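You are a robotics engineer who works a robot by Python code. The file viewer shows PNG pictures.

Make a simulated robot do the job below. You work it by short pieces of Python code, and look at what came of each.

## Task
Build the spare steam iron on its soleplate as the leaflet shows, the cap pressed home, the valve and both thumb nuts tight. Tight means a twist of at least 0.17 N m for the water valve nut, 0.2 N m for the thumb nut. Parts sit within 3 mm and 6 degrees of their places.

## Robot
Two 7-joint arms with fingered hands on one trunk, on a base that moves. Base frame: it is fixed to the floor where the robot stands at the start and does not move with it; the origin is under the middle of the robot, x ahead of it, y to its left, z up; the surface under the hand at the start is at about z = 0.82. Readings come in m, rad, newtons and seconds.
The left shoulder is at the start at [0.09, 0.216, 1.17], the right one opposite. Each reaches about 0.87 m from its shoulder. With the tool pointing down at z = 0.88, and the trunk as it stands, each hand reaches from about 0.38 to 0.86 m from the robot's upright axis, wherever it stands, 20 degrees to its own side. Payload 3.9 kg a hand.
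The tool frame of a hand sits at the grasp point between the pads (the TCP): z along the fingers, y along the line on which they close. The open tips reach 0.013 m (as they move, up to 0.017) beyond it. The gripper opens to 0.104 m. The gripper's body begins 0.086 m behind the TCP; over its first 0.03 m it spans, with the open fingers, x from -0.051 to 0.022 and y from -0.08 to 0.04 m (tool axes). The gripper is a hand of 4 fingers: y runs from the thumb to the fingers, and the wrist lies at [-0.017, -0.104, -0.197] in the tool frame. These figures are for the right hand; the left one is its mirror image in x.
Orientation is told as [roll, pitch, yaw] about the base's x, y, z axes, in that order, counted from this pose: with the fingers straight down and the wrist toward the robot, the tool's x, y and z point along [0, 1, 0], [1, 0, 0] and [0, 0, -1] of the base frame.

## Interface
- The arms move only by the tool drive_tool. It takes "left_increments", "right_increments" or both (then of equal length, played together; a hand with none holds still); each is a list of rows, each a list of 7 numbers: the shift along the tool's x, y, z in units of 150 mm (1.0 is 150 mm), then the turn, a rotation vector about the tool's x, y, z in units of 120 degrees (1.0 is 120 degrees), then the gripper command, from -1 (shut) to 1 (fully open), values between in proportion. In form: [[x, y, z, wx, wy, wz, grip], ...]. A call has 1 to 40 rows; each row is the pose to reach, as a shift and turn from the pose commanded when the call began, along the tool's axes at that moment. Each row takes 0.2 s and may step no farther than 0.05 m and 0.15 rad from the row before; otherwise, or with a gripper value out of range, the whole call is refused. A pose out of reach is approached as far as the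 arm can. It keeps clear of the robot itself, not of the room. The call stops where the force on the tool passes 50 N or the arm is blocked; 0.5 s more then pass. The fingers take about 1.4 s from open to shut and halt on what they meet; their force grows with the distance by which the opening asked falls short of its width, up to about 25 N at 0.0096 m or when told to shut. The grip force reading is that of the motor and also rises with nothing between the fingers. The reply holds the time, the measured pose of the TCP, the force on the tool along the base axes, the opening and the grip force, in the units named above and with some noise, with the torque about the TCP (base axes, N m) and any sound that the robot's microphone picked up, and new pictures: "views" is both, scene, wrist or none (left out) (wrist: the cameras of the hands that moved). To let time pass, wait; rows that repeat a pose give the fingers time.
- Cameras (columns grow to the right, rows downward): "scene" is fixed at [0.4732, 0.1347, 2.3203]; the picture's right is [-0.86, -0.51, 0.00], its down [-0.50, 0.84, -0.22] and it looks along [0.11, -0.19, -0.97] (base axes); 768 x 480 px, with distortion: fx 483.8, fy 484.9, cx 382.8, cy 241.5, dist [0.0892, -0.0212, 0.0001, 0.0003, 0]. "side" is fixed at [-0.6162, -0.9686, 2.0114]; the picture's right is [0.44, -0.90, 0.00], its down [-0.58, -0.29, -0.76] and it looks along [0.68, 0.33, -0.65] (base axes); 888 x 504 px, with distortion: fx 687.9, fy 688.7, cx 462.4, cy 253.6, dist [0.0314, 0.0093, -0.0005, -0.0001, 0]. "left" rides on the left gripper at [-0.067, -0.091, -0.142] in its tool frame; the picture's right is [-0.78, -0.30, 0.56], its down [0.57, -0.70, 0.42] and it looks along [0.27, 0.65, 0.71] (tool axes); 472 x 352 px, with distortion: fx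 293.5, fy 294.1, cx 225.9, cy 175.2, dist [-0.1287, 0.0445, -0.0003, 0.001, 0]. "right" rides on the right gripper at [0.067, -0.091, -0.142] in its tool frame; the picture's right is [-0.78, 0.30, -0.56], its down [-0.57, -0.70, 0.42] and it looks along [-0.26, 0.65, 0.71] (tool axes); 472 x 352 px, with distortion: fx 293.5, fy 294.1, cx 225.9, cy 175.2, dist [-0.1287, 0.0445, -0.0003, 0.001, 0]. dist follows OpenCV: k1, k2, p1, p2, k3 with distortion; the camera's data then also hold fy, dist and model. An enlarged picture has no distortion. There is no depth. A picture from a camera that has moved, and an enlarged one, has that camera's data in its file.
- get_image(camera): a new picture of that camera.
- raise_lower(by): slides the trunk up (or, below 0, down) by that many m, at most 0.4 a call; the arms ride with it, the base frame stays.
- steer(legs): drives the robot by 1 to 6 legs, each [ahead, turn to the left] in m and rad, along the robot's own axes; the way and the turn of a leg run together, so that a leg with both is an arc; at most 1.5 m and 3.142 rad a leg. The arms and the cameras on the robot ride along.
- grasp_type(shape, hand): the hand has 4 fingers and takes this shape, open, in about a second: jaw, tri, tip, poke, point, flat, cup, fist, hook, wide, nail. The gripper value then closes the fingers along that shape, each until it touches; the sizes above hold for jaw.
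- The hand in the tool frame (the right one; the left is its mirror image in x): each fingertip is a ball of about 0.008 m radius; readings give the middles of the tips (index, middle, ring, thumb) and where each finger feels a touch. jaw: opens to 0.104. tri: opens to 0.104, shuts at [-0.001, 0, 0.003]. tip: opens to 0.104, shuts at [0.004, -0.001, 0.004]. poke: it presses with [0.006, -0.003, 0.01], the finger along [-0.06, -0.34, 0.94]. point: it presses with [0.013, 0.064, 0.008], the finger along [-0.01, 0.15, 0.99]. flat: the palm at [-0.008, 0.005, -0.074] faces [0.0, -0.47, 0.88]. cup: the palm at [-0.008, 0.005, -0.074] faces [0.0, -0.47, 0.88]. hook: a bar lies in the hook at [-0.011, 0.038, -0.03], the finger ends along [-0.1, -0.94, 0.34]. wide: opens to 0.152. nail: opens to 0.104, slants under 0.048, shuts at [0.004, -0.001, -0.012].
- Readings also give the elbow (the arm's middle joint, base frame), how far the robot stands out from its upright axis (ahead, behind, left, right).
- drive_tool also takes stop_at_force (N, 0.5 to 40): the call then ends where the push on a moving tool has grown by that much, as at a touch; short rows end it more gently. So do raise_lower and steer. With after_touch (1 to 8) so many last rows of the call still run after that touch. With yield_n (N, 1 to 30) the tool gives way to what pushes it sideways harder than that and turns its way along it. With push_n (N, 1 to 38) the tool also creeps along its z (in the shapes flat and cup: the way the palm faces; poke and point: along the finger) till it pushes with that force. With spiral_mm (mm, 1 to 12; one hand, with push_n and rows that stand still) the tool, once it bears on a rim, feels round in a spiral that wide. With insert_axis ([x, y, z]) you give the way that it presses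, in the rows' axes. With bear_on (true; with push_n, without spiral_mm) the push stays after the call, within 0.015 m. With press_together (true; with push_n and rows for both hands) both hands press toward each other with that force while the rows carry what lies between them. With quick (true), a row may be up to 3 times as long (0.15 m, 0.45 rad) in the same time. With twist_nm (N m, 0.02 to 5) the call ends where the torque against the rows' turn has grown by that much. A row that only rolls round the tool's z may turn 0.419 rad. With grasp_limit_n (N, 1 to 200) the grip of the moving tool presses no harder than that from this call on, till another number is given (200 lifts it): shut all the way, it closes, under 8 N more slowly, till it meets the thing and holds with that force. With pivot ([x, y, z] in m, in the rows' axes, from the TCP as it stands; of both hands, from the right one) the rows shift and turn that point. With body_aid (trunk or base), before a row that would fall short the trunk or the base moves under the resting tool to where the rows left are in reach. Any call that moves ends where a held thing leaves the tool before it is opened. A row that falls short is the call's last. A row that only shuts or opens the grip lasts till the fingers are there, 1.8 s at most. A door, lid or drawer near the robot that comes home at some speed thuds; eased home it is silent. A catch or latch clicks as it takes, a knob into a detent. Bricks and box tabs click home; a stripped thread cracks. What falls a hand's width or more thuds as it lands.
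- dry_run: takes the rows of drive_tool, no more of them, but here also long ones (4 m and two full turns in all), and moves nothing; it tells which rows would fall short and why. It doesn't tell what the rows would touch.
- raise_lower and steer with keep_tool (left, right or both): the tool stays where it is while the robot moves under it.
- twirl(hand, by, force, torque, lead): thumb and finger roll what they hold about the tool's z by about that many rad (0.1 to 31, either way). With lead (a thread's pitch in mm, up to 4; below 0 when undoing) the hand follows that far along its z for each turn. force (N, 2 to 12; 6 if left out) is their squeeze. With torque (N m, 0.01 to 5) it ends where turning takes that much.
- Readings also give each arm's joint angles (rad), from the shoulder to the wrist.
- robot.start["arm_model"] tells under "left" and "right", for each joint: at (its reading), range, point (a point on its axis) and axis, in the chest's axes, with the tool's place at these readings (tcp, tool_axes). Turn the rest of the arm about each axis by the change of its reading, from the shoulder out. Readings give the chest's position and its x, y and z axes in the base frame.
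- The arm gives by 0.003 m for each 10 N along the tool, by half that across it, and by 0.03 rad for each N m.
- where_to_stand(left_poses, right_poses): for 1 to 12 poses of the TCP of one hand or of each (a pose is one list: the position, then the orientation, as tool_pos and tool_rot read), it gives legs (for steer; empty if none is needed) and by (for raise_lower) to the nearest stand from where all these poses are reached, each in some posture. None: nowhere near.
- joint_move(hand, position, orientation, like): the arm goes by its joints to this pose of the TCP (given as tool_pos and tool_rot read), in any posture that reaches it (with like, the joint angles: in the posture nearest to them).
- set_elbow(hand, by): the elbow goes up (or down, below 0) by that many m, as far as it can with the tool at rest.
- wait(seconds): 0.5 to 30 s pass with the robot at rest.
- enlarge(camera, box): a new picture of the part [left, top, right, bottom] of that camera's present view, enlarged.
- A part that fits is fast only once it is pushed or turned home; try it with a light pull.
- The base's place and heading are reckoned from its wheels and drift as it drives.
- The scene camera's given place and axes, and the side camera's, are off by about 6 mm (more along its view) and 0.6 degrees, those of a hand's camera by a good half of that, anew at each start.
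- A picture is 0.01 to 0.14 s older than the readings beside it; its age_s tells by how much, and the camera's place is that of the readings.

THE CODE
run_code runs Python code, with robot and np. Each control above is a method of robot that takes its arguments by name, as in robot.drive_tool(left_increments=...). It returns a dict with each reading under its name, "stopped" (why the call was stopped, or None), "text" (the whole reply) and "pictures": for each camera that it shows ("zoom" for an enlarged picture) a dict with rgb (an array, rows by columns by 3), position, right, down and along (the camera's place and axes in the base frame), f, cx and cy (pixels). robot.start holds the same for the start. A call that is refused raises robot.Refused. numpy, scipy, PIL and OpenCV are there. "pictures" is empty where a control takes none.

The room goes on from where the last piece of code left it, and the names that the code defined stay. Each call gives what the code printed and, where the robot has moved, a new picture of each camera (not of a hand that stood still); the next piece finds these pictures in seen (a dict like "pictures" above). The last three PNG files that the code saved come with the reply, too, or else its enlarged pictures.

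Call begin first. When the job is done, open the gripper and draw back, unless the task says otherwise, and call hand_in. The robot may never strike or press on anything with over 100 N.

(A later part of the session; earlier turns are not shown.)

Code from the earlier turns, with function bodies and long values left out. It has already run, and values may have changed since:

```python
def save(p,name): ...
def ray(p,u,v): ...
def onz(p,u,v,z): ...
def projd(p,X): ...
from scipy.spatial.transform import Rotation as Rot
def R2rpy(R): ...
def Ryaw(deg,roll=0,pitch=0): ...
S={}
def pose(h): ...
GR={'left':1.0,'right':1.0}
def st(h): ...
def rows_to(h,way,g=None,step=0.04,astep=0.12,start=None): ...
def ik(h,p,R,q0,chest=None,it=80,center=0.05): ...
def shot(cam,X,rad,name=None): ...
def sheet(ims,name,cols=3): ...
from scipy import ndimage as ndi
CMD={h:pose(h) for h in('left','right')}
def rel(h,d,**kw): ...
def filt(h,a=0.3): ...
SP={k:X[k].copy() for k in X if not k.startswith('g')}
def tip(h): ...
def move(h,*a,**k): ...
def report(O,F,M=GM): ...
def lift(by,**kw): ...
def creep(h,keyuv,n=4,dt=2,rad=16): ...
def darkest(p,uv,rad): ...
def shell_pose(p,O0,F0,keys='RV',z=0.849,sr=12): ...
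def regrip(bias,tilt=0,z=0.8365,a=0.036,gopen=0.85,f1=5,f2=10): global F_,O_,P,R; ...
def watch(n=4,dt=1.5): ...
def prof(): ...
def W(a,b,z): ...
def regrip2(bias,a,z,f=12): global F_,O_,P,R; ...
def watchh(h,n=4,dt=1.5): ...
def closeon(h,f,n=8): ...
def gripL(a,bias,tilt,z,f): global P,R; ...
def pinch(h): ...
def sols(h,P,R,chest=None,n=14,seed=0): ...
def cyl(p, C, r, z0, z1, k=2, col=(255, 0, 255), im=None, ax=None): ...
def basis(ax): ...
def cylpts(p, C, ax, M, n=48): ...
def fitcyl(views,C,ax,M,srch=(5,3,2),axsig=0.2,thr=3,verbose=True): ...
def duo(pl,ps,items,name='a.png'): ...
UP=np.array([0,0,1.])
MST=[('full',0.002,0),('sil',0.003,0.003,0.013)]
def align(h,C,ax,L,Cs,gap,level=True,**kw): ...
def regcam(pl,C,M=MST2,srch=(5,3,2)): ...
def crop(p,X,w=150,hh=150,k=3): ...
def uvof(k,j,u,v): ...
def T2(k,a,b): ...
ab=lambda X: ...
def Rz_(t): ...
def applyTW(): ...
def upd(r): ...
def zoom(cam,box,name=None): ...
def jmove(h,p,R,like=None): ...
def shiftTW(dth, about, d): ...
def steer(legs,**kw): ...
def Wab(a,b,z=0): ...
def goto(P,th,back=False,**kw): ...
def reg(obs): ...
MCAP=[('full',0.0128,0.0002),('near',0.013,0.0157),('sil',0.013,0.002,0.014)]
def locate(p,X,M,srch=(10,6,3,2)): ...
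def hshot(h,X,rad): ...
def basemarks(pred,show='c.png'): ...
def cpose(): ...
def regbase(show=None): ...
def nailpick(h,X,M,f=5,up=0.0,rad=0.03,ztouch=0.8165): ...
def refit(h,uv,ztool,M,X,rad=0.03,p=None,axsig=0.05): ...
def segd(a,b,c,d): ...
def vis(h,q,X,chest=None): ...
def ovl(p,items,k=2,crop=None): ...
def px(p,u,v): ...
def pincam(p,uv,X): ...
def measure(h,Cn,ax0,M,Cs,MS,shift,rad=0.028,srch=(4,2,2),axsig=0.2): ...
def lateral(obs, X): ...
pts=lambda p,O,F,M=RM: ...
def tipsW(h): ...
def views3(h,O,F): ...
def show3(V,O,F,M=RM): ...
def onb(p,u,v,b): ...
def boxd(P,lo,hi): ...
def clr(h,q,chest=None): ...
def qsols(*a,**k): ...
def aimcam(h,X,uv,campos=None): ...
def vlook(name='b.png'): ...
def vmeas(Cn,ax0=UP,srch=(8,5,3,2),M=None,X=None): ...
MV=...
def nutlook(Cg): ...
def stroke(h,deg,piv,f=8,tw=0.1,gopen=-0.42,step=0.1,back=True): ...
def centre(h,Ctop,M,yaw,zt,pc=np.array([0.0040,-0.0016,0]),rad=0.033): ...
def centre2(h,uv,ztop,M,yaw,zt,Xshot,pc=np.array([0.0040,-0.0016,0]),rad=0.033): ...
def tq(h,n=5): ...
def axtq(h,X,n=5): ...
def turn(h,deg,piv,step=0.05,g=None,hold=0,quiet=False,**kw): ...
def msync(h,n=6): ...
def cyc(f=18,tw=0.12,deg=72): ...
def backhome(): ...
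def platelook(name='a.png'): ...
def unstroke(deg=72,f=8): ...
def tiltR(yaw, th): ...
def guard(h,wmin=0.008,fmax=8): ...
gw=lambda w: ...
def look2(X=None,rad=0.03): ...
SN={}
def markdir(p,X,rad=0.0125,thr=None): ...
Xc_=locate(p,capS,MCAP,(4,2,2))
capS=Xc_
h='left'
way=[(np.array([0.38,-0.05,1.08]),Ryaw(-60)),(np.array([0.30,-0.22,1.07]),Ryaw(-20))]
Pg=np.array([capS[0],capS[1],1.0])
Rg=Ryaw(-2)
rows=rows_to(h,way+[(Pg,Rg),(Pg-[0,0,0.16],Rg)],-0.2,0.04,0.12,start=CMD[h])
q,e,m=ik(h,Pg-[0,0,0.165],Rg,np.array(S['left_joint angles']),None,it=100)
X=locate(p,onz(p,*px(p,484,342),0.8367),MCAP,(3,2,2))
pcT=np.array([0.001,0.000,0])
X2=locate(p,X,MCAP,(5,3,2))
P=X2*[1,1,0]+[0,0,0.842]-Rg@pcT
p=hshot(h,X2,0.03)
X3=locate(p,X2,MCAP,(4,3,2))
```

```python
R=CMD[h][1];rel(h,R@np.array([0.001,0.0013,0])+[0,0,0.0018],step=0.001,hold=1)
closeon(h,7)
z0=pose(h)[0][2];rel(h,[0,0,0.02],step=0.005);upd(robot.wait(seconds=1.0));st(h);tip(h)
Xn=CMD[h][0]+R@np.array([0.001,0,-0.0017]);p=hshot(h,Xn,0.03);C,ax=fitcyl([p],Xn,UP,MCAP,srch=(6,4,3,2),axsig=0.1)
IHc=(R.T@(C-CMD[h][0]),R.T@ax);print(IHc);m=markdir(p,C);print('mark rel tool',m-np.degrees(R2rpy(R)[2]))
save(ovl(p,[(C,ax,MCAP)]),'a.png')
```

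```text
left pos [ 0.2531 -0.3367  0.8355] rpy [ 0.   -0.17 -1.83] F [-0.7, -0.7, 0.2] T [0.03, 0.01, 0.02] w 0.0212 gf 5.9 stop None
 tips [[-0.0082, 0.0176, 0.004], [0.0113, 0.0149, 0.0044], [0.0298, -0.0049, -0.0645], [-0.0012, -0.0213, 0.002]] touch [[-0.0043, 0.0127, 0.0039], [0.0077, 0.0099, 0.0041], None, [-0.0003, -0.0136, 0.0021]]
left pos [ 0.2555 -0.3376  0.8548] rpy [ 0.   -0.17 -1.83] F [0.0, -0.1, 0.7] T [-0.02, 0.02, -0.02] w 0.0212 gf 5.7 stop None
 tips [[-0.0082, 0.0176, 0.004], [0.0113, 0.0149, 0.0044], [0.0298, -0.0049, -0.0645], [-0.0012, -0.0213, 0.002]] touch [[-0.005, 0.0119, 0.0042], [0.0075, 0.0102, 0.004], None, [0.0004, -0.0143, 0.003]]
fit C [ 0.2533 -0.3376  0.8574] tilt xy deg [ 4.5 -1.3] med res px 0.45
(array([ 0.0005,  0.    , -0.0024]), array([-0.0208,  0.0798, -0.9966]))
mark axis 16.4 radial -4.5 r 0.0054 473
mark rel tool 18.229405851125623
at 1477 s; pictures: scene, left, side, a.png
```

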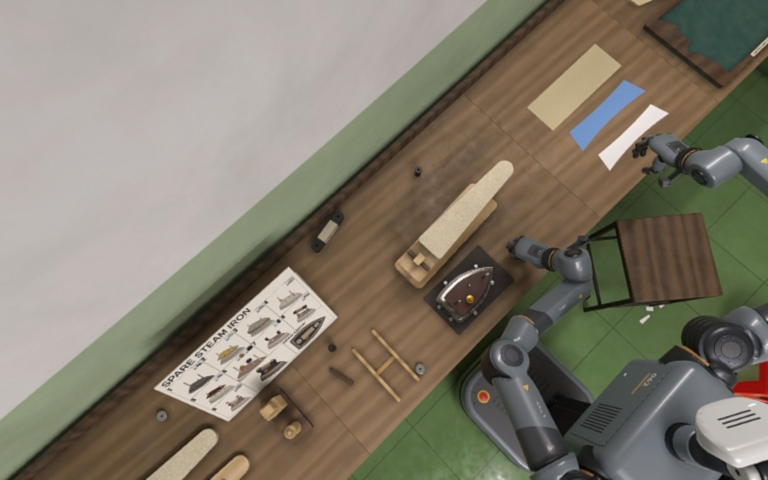

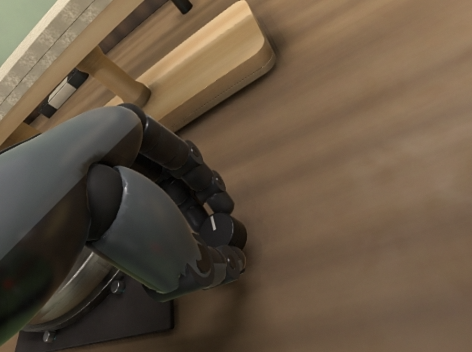

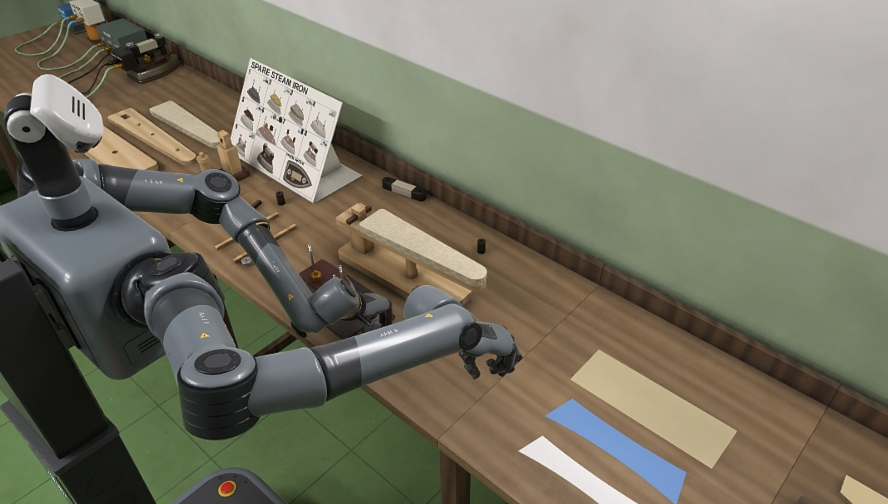

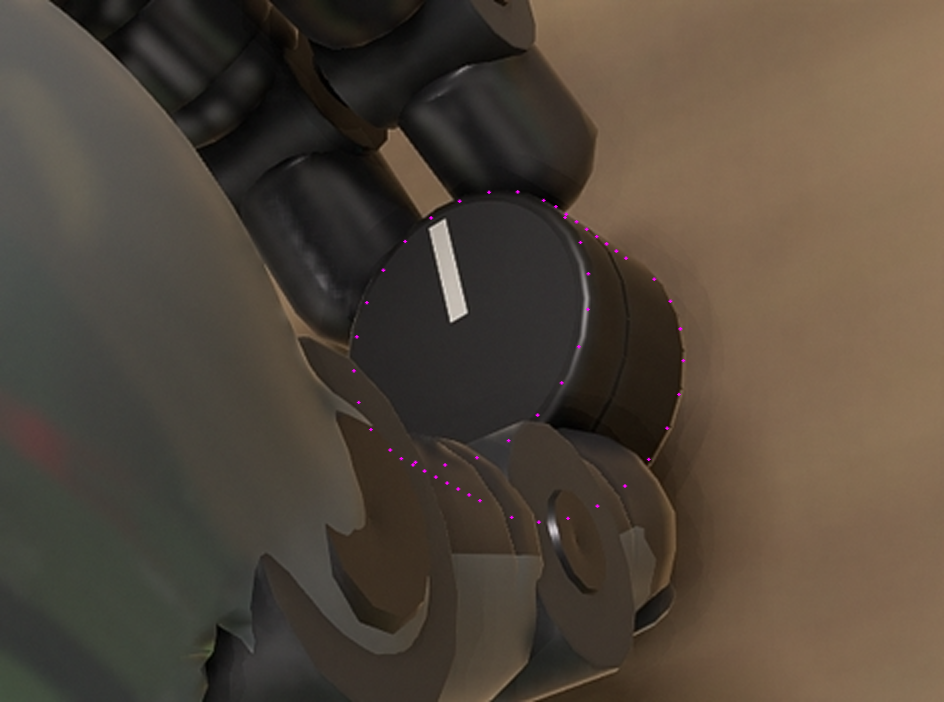

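```python
def markvec(p,C,ax,rad=0.0125,thr=120):
    im=p['rgb'].astype(float).min(2);yy,xx=np.mgrid[:im.shape[0],:im.shape[1]];uv=projd(p,C);s=p['f']/np.linalg.norm(C-p['position'])
    m=(np.hypot(xx-uv[0],yy-uv[1])<rad*s)&(im>thr);lab,n=ndi.label(m);k=np.argmax(np.bincount(lab.ravel())[1:])+1;ii=np.nonzero(lab==k)
    D=np.array([ray(p,u,v) for v,u in zip(*ii)]);W=p['position']+D*(((C-p['position'])@ax)/(D@ax))[:,None];c=W.mean(0)
    e=np.linalg.eigh(np.cov((W-c).T))[1][:,2];e*=np.sign(e@(c-C));rr=(c-C)/np.linalg.norm(c-C)
    print('mark axis %.1f radial %.1f'%(np.degrees(np.arctan2(e[1],e[0])),np.degrees(np.arctan2(rr[1],rr[0]))),len(W));return e
mv=markvec(p,C,ax);mvt=R.T@mv
def capR(IH,mvt,head):
    z=IH[1];x=mvt-z*(mvt@z);x/=np.linalg.norm(x);A=np.c_[x,np.cross(z,x),z];hd=np.radians(head);B=np.array([[np.cos(hd),-np.sin(hd),0],[np.sin(hd),np.cos(hd),0],[0,0,1]]);return B@A.T
Rp=capR(IHc,mvt,-15.9);print(np.degrees(R2rpy(Rp)))
Pp=SP['P']+[0,0,0.0157+0.012]-Rp@IHc[0];print(Pp)
p0=CMD[h][0]
move(h,np.r_[Pp[:2],1.0],Rp,via=[(np.r_[p0[:2],1.0],R)],step=0.025,check=True);st(h);print(S['left_joint angles'],clr(h,S['left_joint angles']),vis(h,np.array(S['left_joint angles']),SP['P']))
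rows=rows_to(h,[(Pp,Rp)],None,0.04,0.12,start=CMD[h]);print(robot.dry_run(left_increments=rows)['text'][:400])
```

```text
mark axis -4.6 radial 1.1 445
[ -1.1981  -4.5744 -13.0145]
[ 0.3472 -0.1599  0.9173]
off by [ 2.6868  2.251  -2.4   ]
left pos [ 0.3499 -0.1577  0.9976] rpy [ -1.32  -4.47 -13.06] F [1.0, -1.1, 0.3] T [0.02, 0.04, -0.01] w 0.0201 gf 6.8 stop None
[1.379, 0.789, -1.557, 2.171, 0.63, -1.447, 1.868] {'board': 0.207, 'studs': 0.151, 'table': 0.277, 'leaflet': 0.346} [np.float64(0.519), np.float64(0.214), np.float64(0.185), np.float64(0.141)]
every row is in reach
left fingertips at the last pose, as now bent (base frame): [[0.363, -0.182, 0.913], [0.366, -0.163, 0.912], [0.346, -0.137, 0.978], [0.328, -0.166, 0.911]]
at 1481 s; pictures: scene, left, side
```

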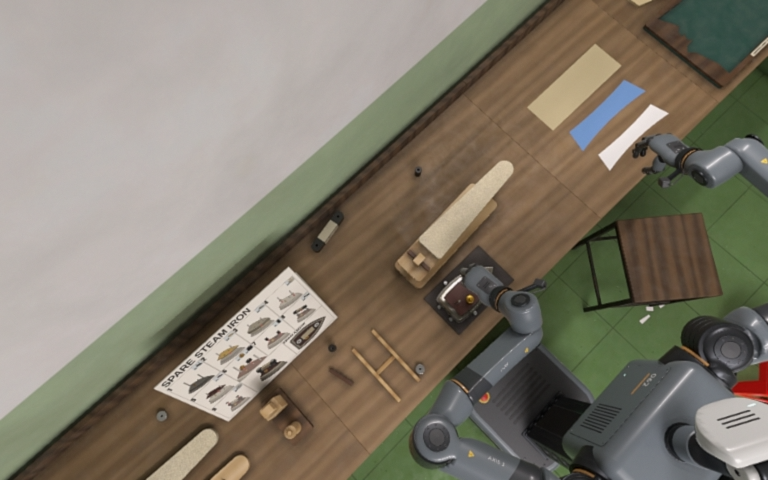

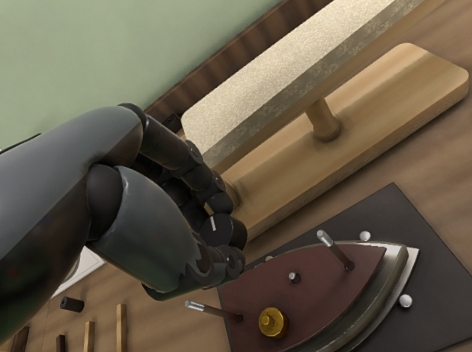

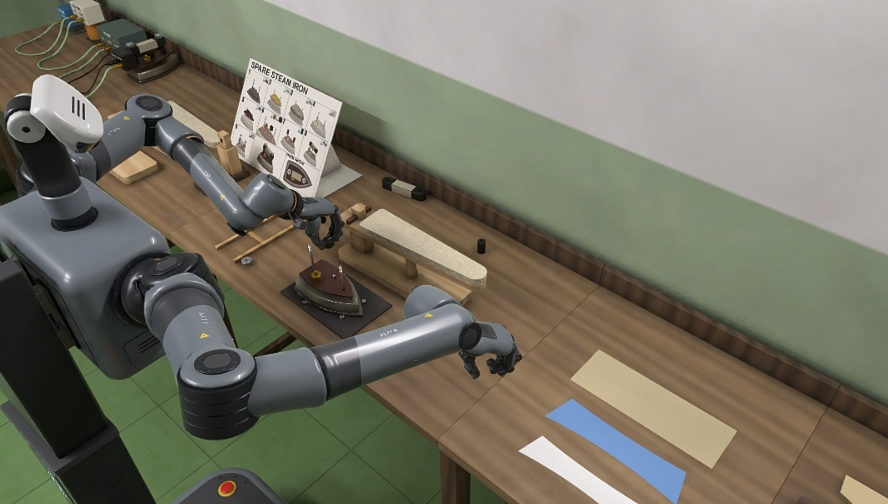

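```python
filt(h,0.5)
r=move(h,Pp+[0,0,0.004],Rp,step=0.01,stop_at_force=3);st(h);print(clr(h,S['left_joint angles']))
Cn=CMD[h][0]+Rp@IHc[0]
pl=hshot(h,SP['P']+[0,0,0.015],0.03);ps=shot('side',SP['P']+[0,0,0.01],0.025)
MP=[('full',0.0018,0),('sil',0.0026,0.002,0.009)]
duo(pl,ps,[(Cn,UP,MCAP),(SP['P'],UP,MP)])
```

```text
left pos [ 0.3474 -0.1612  0.9205] rpy [ -1.32  -4.47 -13.06] F [0.0, -0.1, 0.2] T [-0.01, 0.01, 0.02] w 0.0204 gf 6.7 stop None
{'board': 0.164, 'studs': 0.082, 'table': 0.201, 'leaflet': 0.338}
at 1484 s; pictures: scene, left, side, a.png
```

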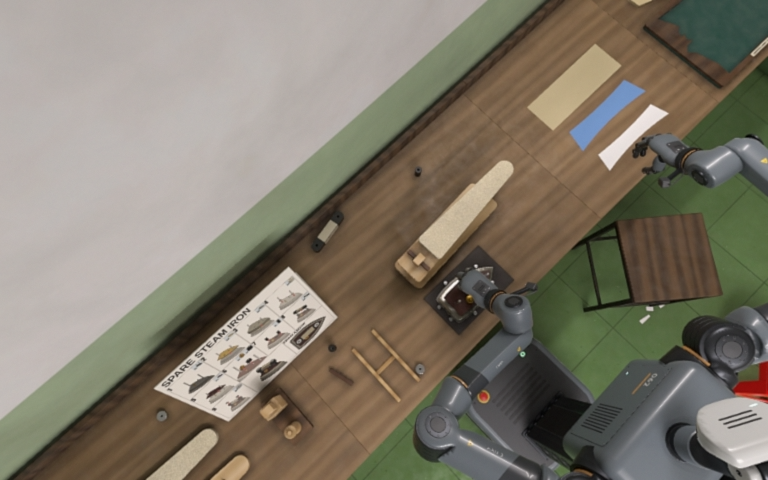

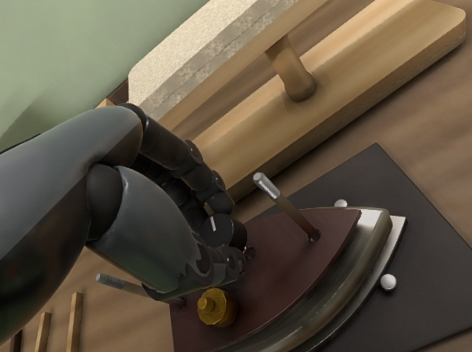

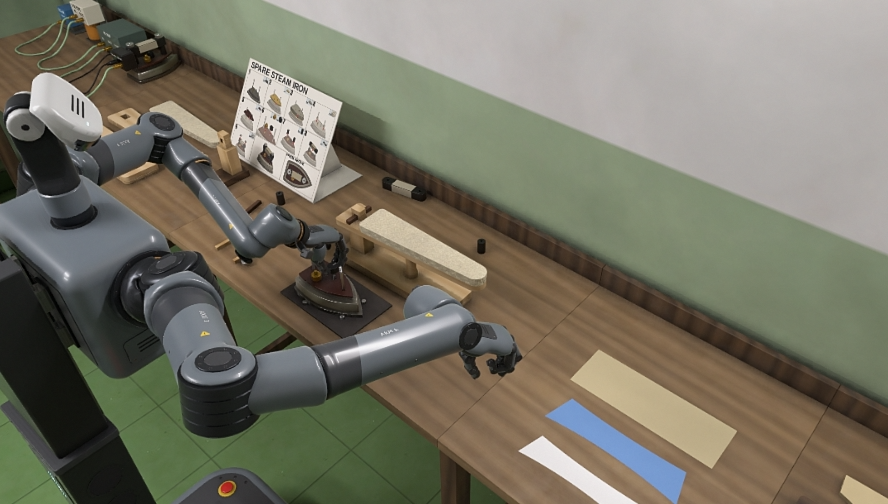

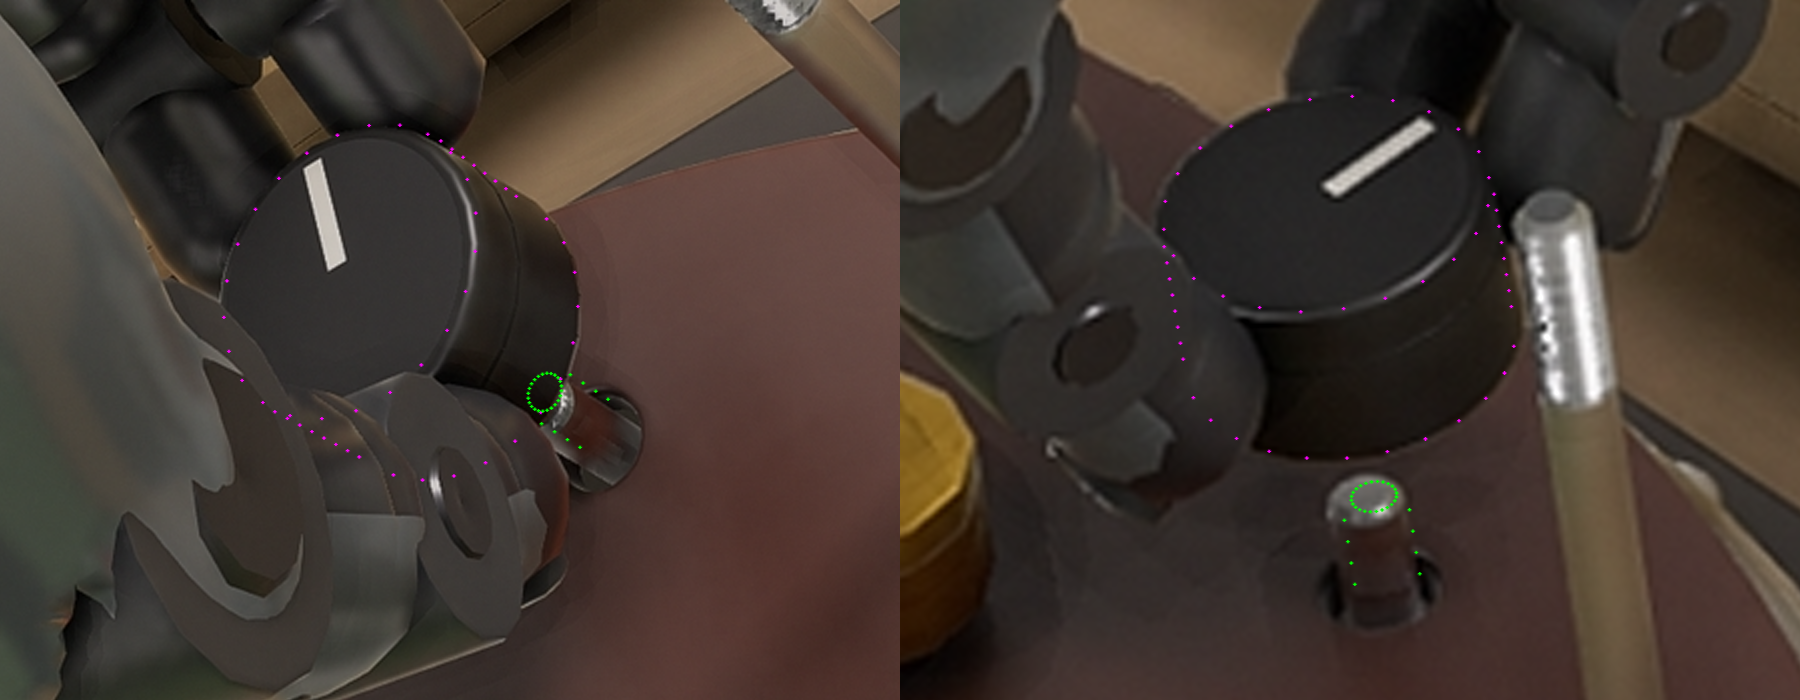

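```python
MP=[('full',0.002,0),('sil',0.003,0.002,0.009)]
Cs=locate(ps,onz(ps,*px(ps,1367-900,494),SP['P'][2]),MP,(2,2));print('pin',Cs,(Cs-SP['P'])*1000)
q=regcam(pl,Cs,[('sil',0.003,0.003,0.009)],srch=(4,3,2));shiftL=q['position']-pl['position'];print(shiftL*1000)
C,ax=fitcyl([q,ps],Cn,UP,MCAP,srch=(3,2,2),axsig=0.2)
print('bottom - pin',((C-ax*0.0157-Cs)*1000).round(2));e1=markvec(q,C,ax);e2=markvec(ps,C,ax)
duo(q,ps,[(C,ax,MCAP),(Cs,UP,MP)])
```

```text
pin [ 0.3472 -0.1583  0.8919] [-0.0183  1.042   0.    ]
cam shift [1.99 0.66 1.6 ]
[1.9902 0.6594 1.6018]
fit C [ 0.3467 -0.1593  0.9237] tilt xy deg [-4.3  1.3] med res px 0.35
bottom - pin [ 0.67 -1.37 16.18]
mark axis -17.7 radial 0.2 527
mark axis -17.8 radial -11.3 79
at 1484 s; pictures: a.png
```

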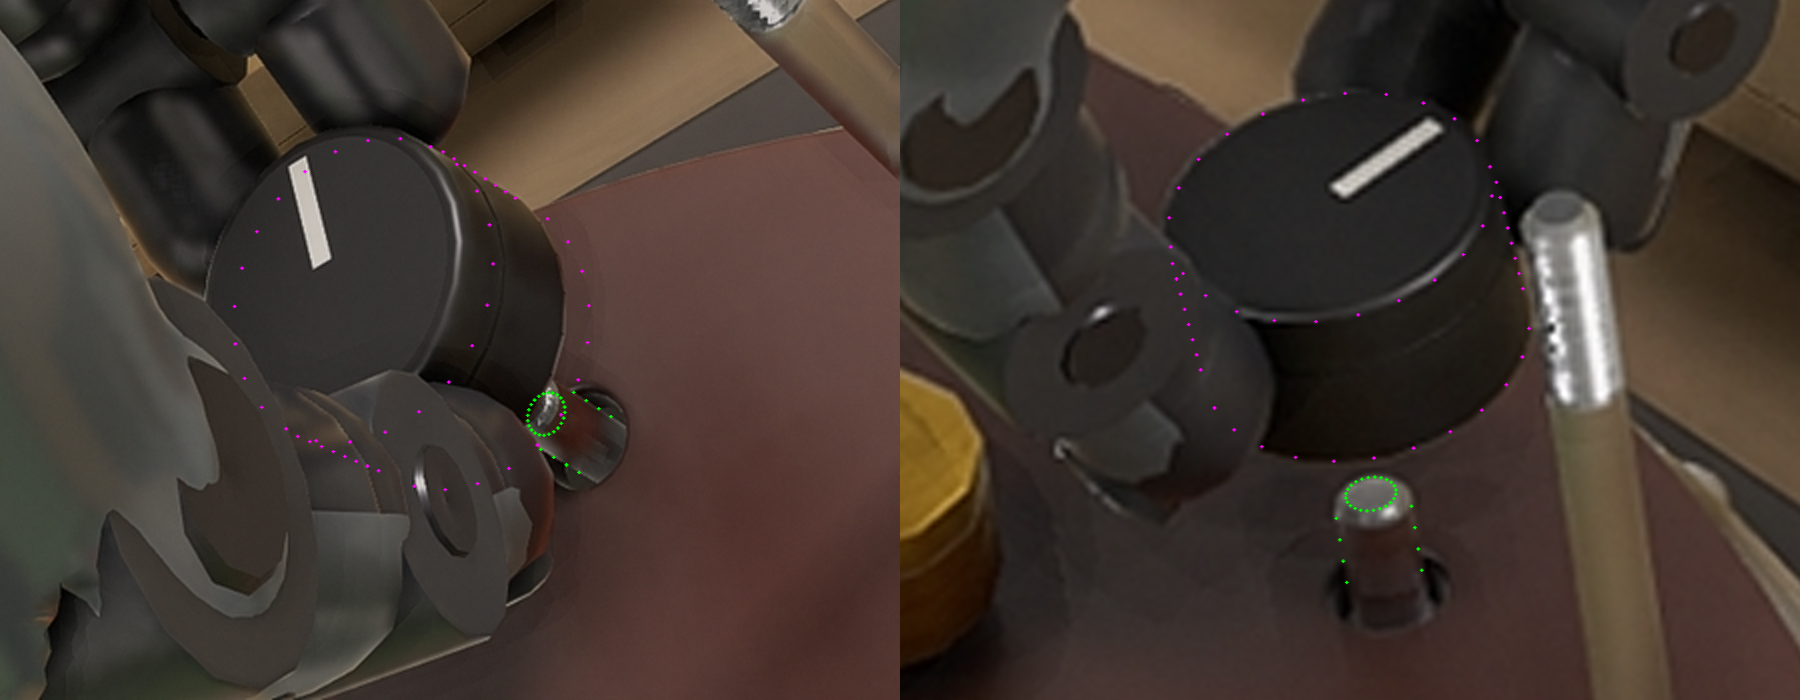

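```python
VT=np.array([0.3265,-0.1221,0.9085])
pF=hshot(h,SP['F'],0.012);pV=hshot(h,VT,0.012);pR=hshot(h,SP['R'],0.012)
sF=shot('side',SP['F'],0.012)
ims=[ovl(pF,[(SP['F'],UP,MST)],2,(600,600)),ovl(pV,[(VT,UP,MV)],2,(600,600)),ovl(pR,[(SP['R'],UP,MST)],2,(600,600))]
sheet(ims,'a.png',3)
ps=shot('side',SP['P']+[0,0,0.02],0.03);save(ovl(ps,[(SP['F'],UP,MST),(VT,UP,MV),(SP['P'],UP,MP)],2),'b.png')
```

```text
at 1484 s; pictures: a.png, b.png
```

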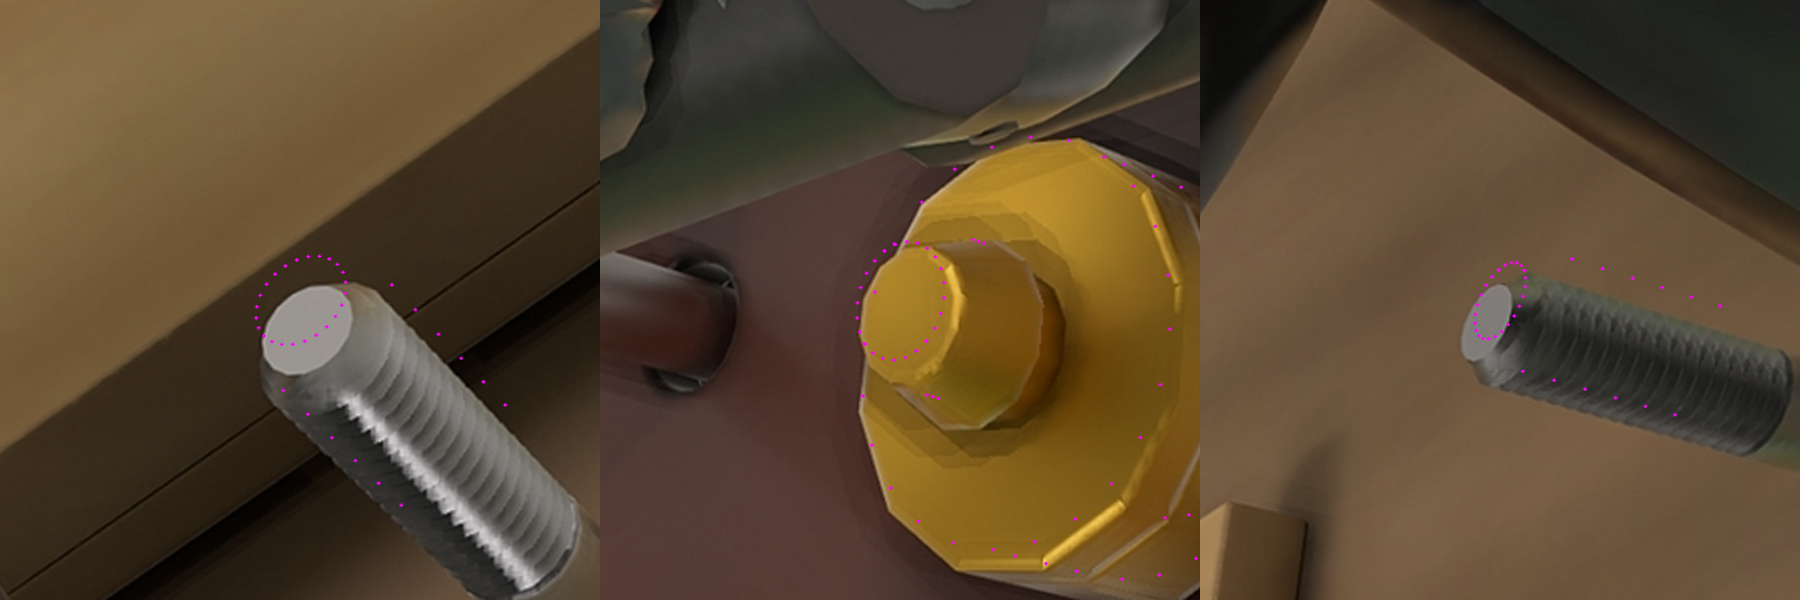

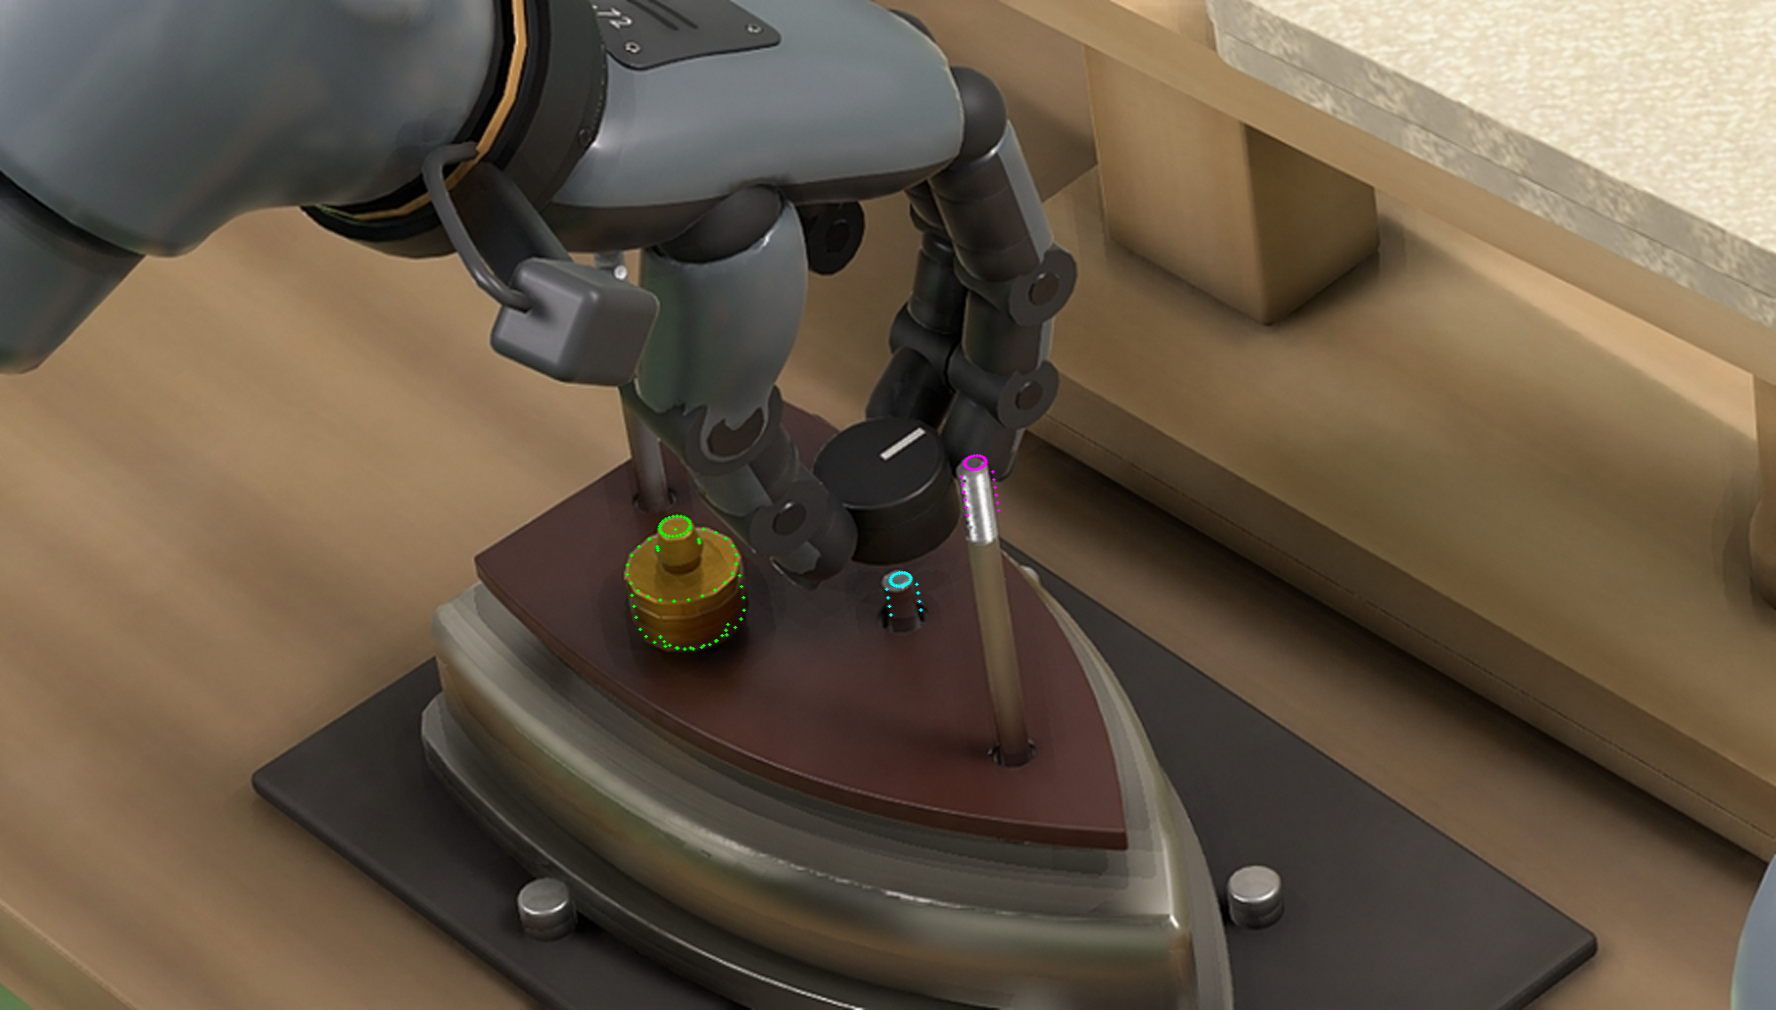

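```python
def camfit(obs):
    # obs: (pic, uv, X) -> shift of camera position
    A=np.zeros((3,3));b=np.zeros(3)
    for p,uv,X in obs:
        d=ray(p,*uv);Q=np.eye(3)-np.outer(d,d);A+=Q;b+=Q@(X-p['position'])
    s=np.linalg.solve(A+0.02*np.eye(3),b)
    print('cam shift',(s*1000).round(2),'res',[round(1000*np.linalg.norm(np.cross(ray(p,*uv),X-p['position']-s)),2) for p,uv,X in obs]);return s
SP['F']=SP['F']+[-0.0001,0.0004,0];SP['P']=SP['P']+[-0.0002,0.0006,0]
ob=[(p_,projd(p_,X_)+np.array(d_)/2,X_) for p_,X_,d_ in [(pF,SP['F'],(5,30)),(pV,VT,(4,16)),(pR,SP['R'],(-14,23))]]
shiftL=camfit(ob)
ps=shot('side',SP['P']+[0,0,0.01],0.025)
q=dict(pl);q['position']=pl['position']+shiftL
C,ax=fitcyl([q,ps],Cn+shiftL*0.5,UP,MCAP,srch=(4,3,2,2),axsig=0.2)
print('bottom - pin',((C-ax*0.0157-SP['P'])*1000).round(2));e1=markvec(q,C,ax);e2=markvec(ps,C,ax)
duo(q,ps,[(C,ax,MCAP),(SP['P'],UP,MP)])
```

```text
cam shift [ 1.06 -0.53 -0.1 ] res [np.float64(0.31), np.float64(0.41), np.float64(0.37)]
fit C [ 0.3466 -0.16    0.9246] tilt xy deg [-3.2  1.1] med res px 0.61
bottom - pin [ 0.51 -1.5  16.97]
mark axis -17.1 radial -11.2 527
mark axis -17.2 radial -11.4 80
at 1484 s; pictures: a.png
```

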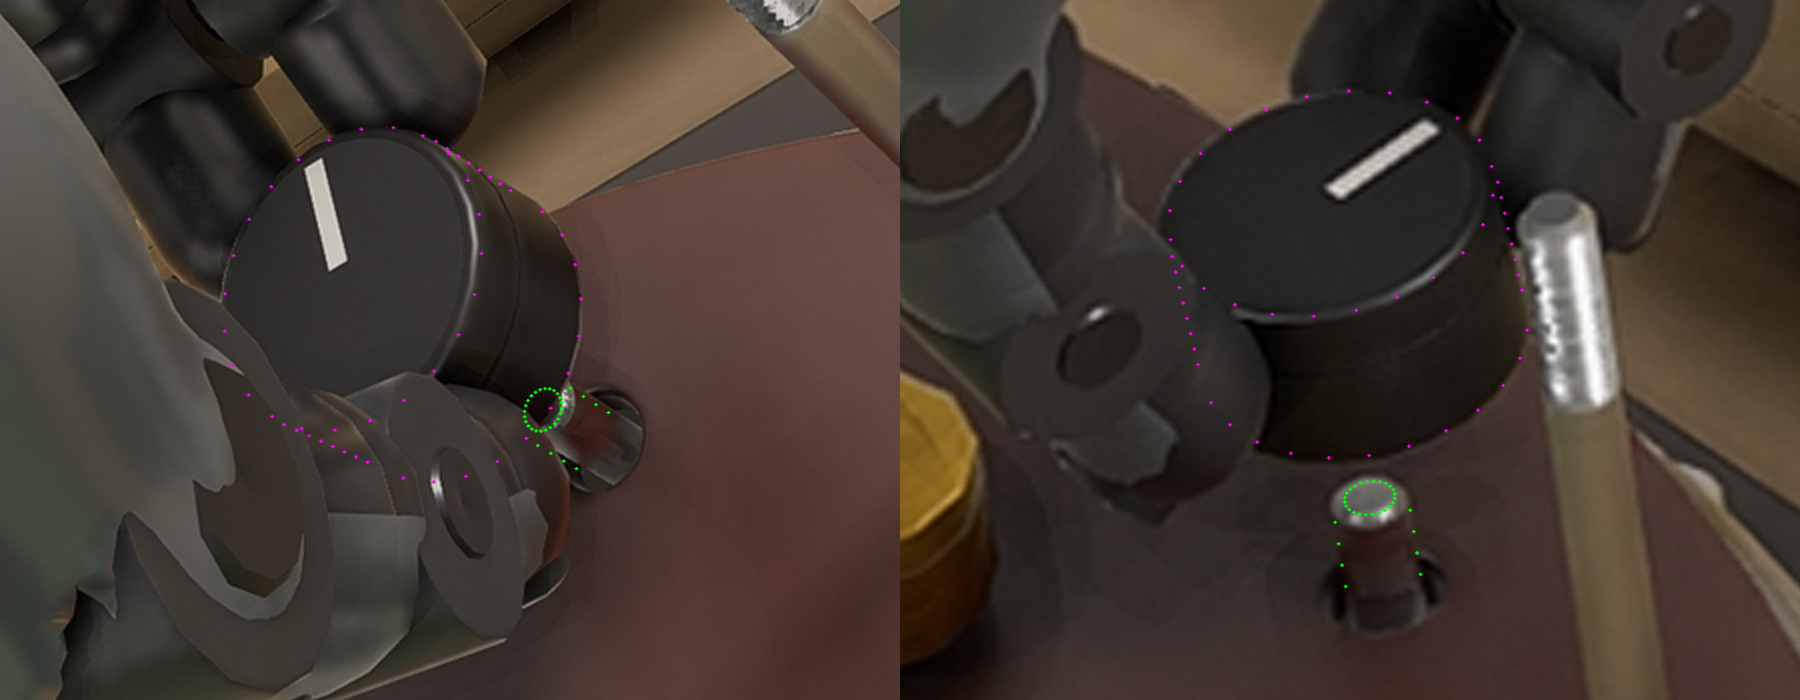

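```python
def capmove(C,ax,e,gap,head=-15.9,k=1.0,**kw):
    p,R=CMD[h];B=C-ax*0.0157
    D=Rot.from_rotvec(k*np.cross(ax,UP)).as_matrix();e2=D@e;D=Rz_(np.radians(head)-np.arctan2(e2[1],e2[0]))@D
    move(h,SP['P']+[0,0,gap]+D@(p-B),D@R,step=0.005,hold=1,**kw)
    return SP['P']+[0,0,gap]+D@ax*0.0157,D@ax
Cn,axn=capmove(C,ax,e1,0.003,k=0.7);st(h)
def capmeas(Cn,axn):
    pl=hshot(h,SP['P']+[0,0,0.012],0.03);ps=shot('side',SP['P']+[0,0,0.01],0.025);pF=hshot(h,SP['F'],0.012);pV=hshot(h,VT,0.012)
    cF=dict(pF,position=pF['position']+shiftL);Xf,_=fitcyl([cF],SP['F'],UP,MST,srch=(8,5,3,2),axsig=0.001,verbose=False)
    cV=dict(pV,position=pV['position']+shiftL);Xv,_=fitcyl([cV],VT,UP,MV,srch=(8,5,3,2),axsig=0.001,verbose=False)
    s=camfit([(pF,projd(cF,Xf),SP['F']),(pV,projd(cV,Xv),VT)])
    q=dict(pl,position=pl['position']+s)
    C,ax=fitcyl([q,ps],Cn,axn,MCAP,srch=(4,3,2,2),axsig=0.2)
    print('bottom - pin',((C-ax*0.0157-SP['P'])*1000).round(2));e=markvec(ps,C,ax);e=markvec(q,C,ax)
    duo(q,ps,[(C,ax,MCAP),(SP['P'],UP,MP)])
    sheet([ovl(dict(pF,position=pF['position']+s),[(SP['F'],UP,MST)],1),ovl(dict(pV,position=pV['position']+s),[(VT,UP,MV)],1)],'b.png',2)
    return C,ax,e
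C,ax,e1=capmeas(Cn,axn)
```

```text
left pos [ 0.3474 -0.1575  0.9069] rpy [ -1.26  -1.95 -11.74] F [0.6, -0.5, -0.9] T [-0.01, 0.02, -0.01] w 0.0204 gf 6.5 stop None
cam shift [-0.7  -0.14  1.28] res [np.float64(0.08), np.float64(0.08)]
fit C [ 0.3458 -0.1576  0.9106] tilt xy deg [-1.9  2.7] med res px 0.65
bottom - pin [-0.71  0.44  2.98]
mark axis -17.2 radial -10.8 76
mark axis -16.7 radial -12.1 481
at 1485 s; pictures: scene, left, side, a.png, b.png
```

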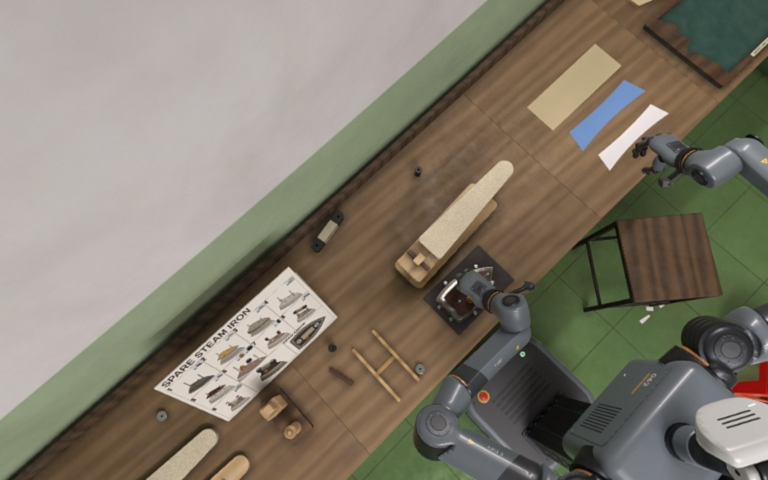

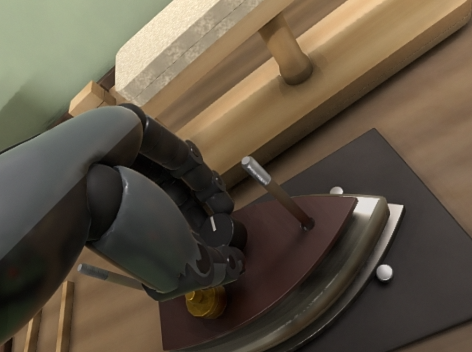

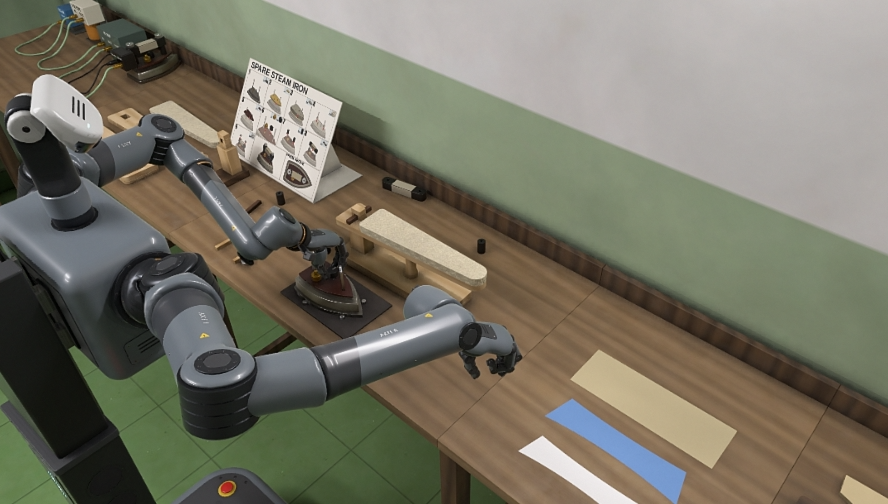

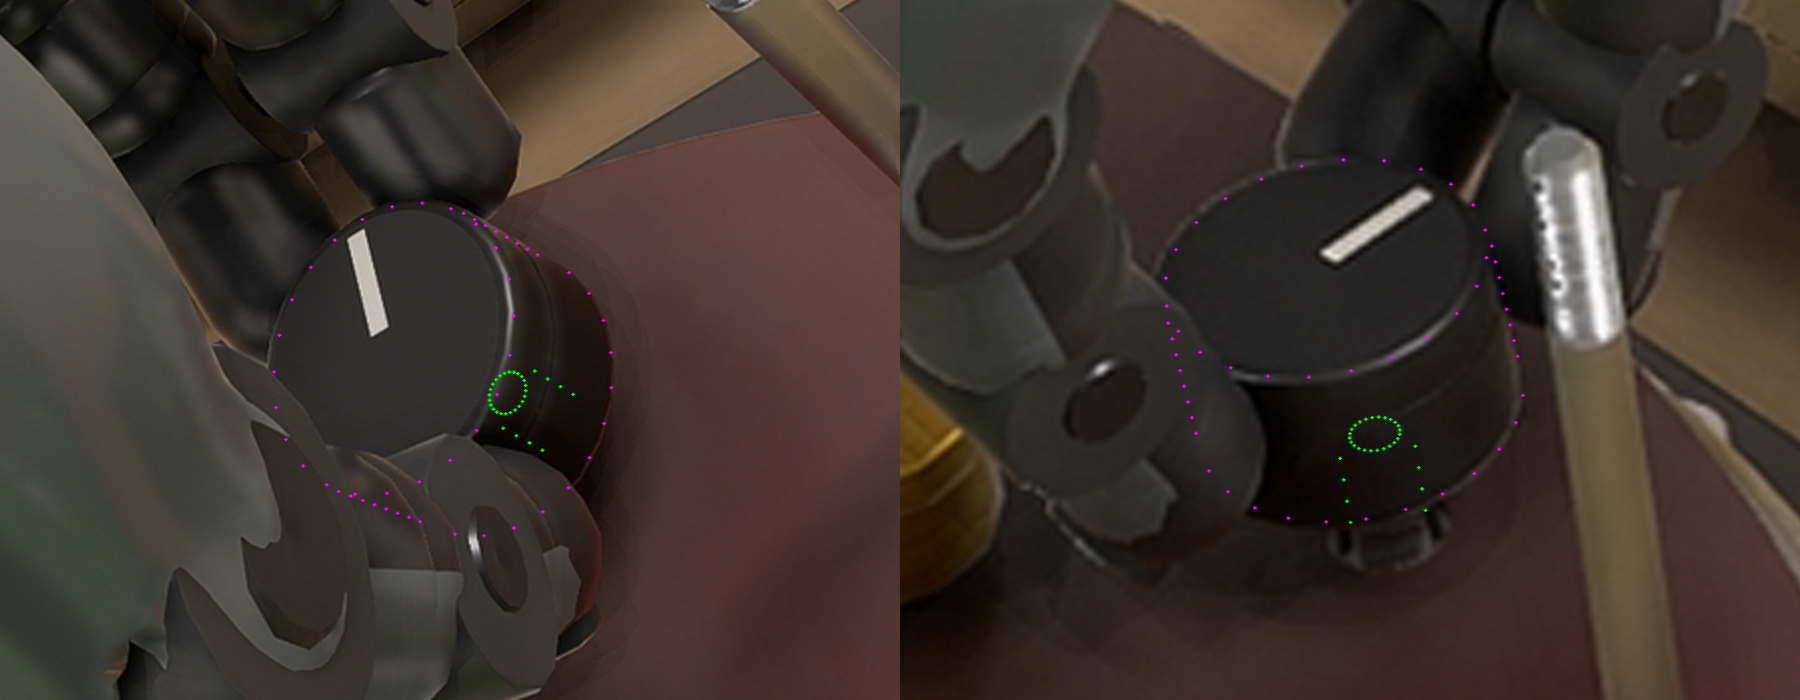

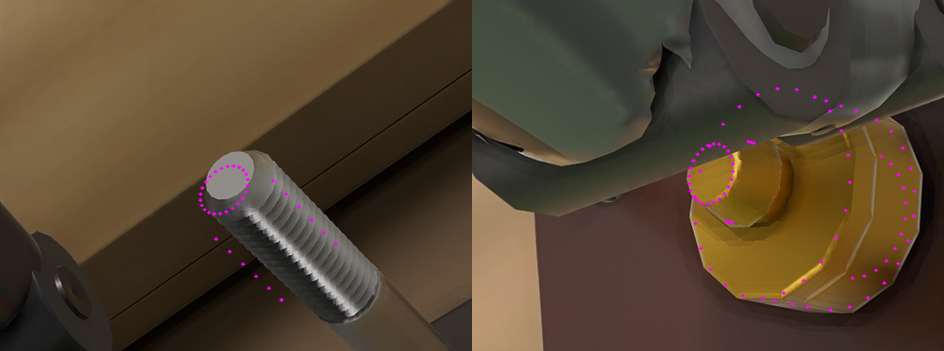

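```python
z0=pose(h)[0][2]
r=rel(h,[0.0003,0,-0.015],step=0.0007,stop_at_force=3);st(h);tip(h);print('down',z0-pose(h)[0][2]);print({k:v for k,v in r.items() if 'sound' in k})
def capview(extra=()):
    pl=hshot(h,SP['P']+[0,0,0.004],0.03);ps=shot('side',SP['P']+[0,0,0.002],0.025)
    Cn=CMD[h][0]+CMD[h][1]@IHc[0];Cs_=np.r_[SP['P'][:2],0.8815+0.0159]
    duo(pl,ps,[(Cs_,UP,MCAP)]);return pl,ps
pl,ps=capview()
```

```text
STOPPED stopped in row 7 (left hand): the force on the tool changed by as much as was asked; the commanded pose now lies on the row's line, as far along as the tool got
left pos [ 0.3457 -0.1593  0.9043] rpy [ -1.26  -1.95 -11.74] F [0.0, -0.7, -0.3] T [0.02, 0.05, 0.0] w 0.0208 gf 6.4 stop stopped in row 7 (left hand): the force on the tool changed by as much as was asked; the commanded pose now lies on the row's line, as far along as the tool got
 tips [[-0.0079, 0.0163, 0.0027], [0.0099, 0.014, 0.004], [0.0298, -0.0049, -0.0645], [0.0001, -0.0202, 0.003]] touch [[-0.0043, 0.0111, 0.0025], [0.0085, 0.0092, 0.0036], None, [0.0004, -0.0158, 0.0024]]
down 0.0026000000000000467
{}
at 1487 s; pictures: scene, side, a.png
```

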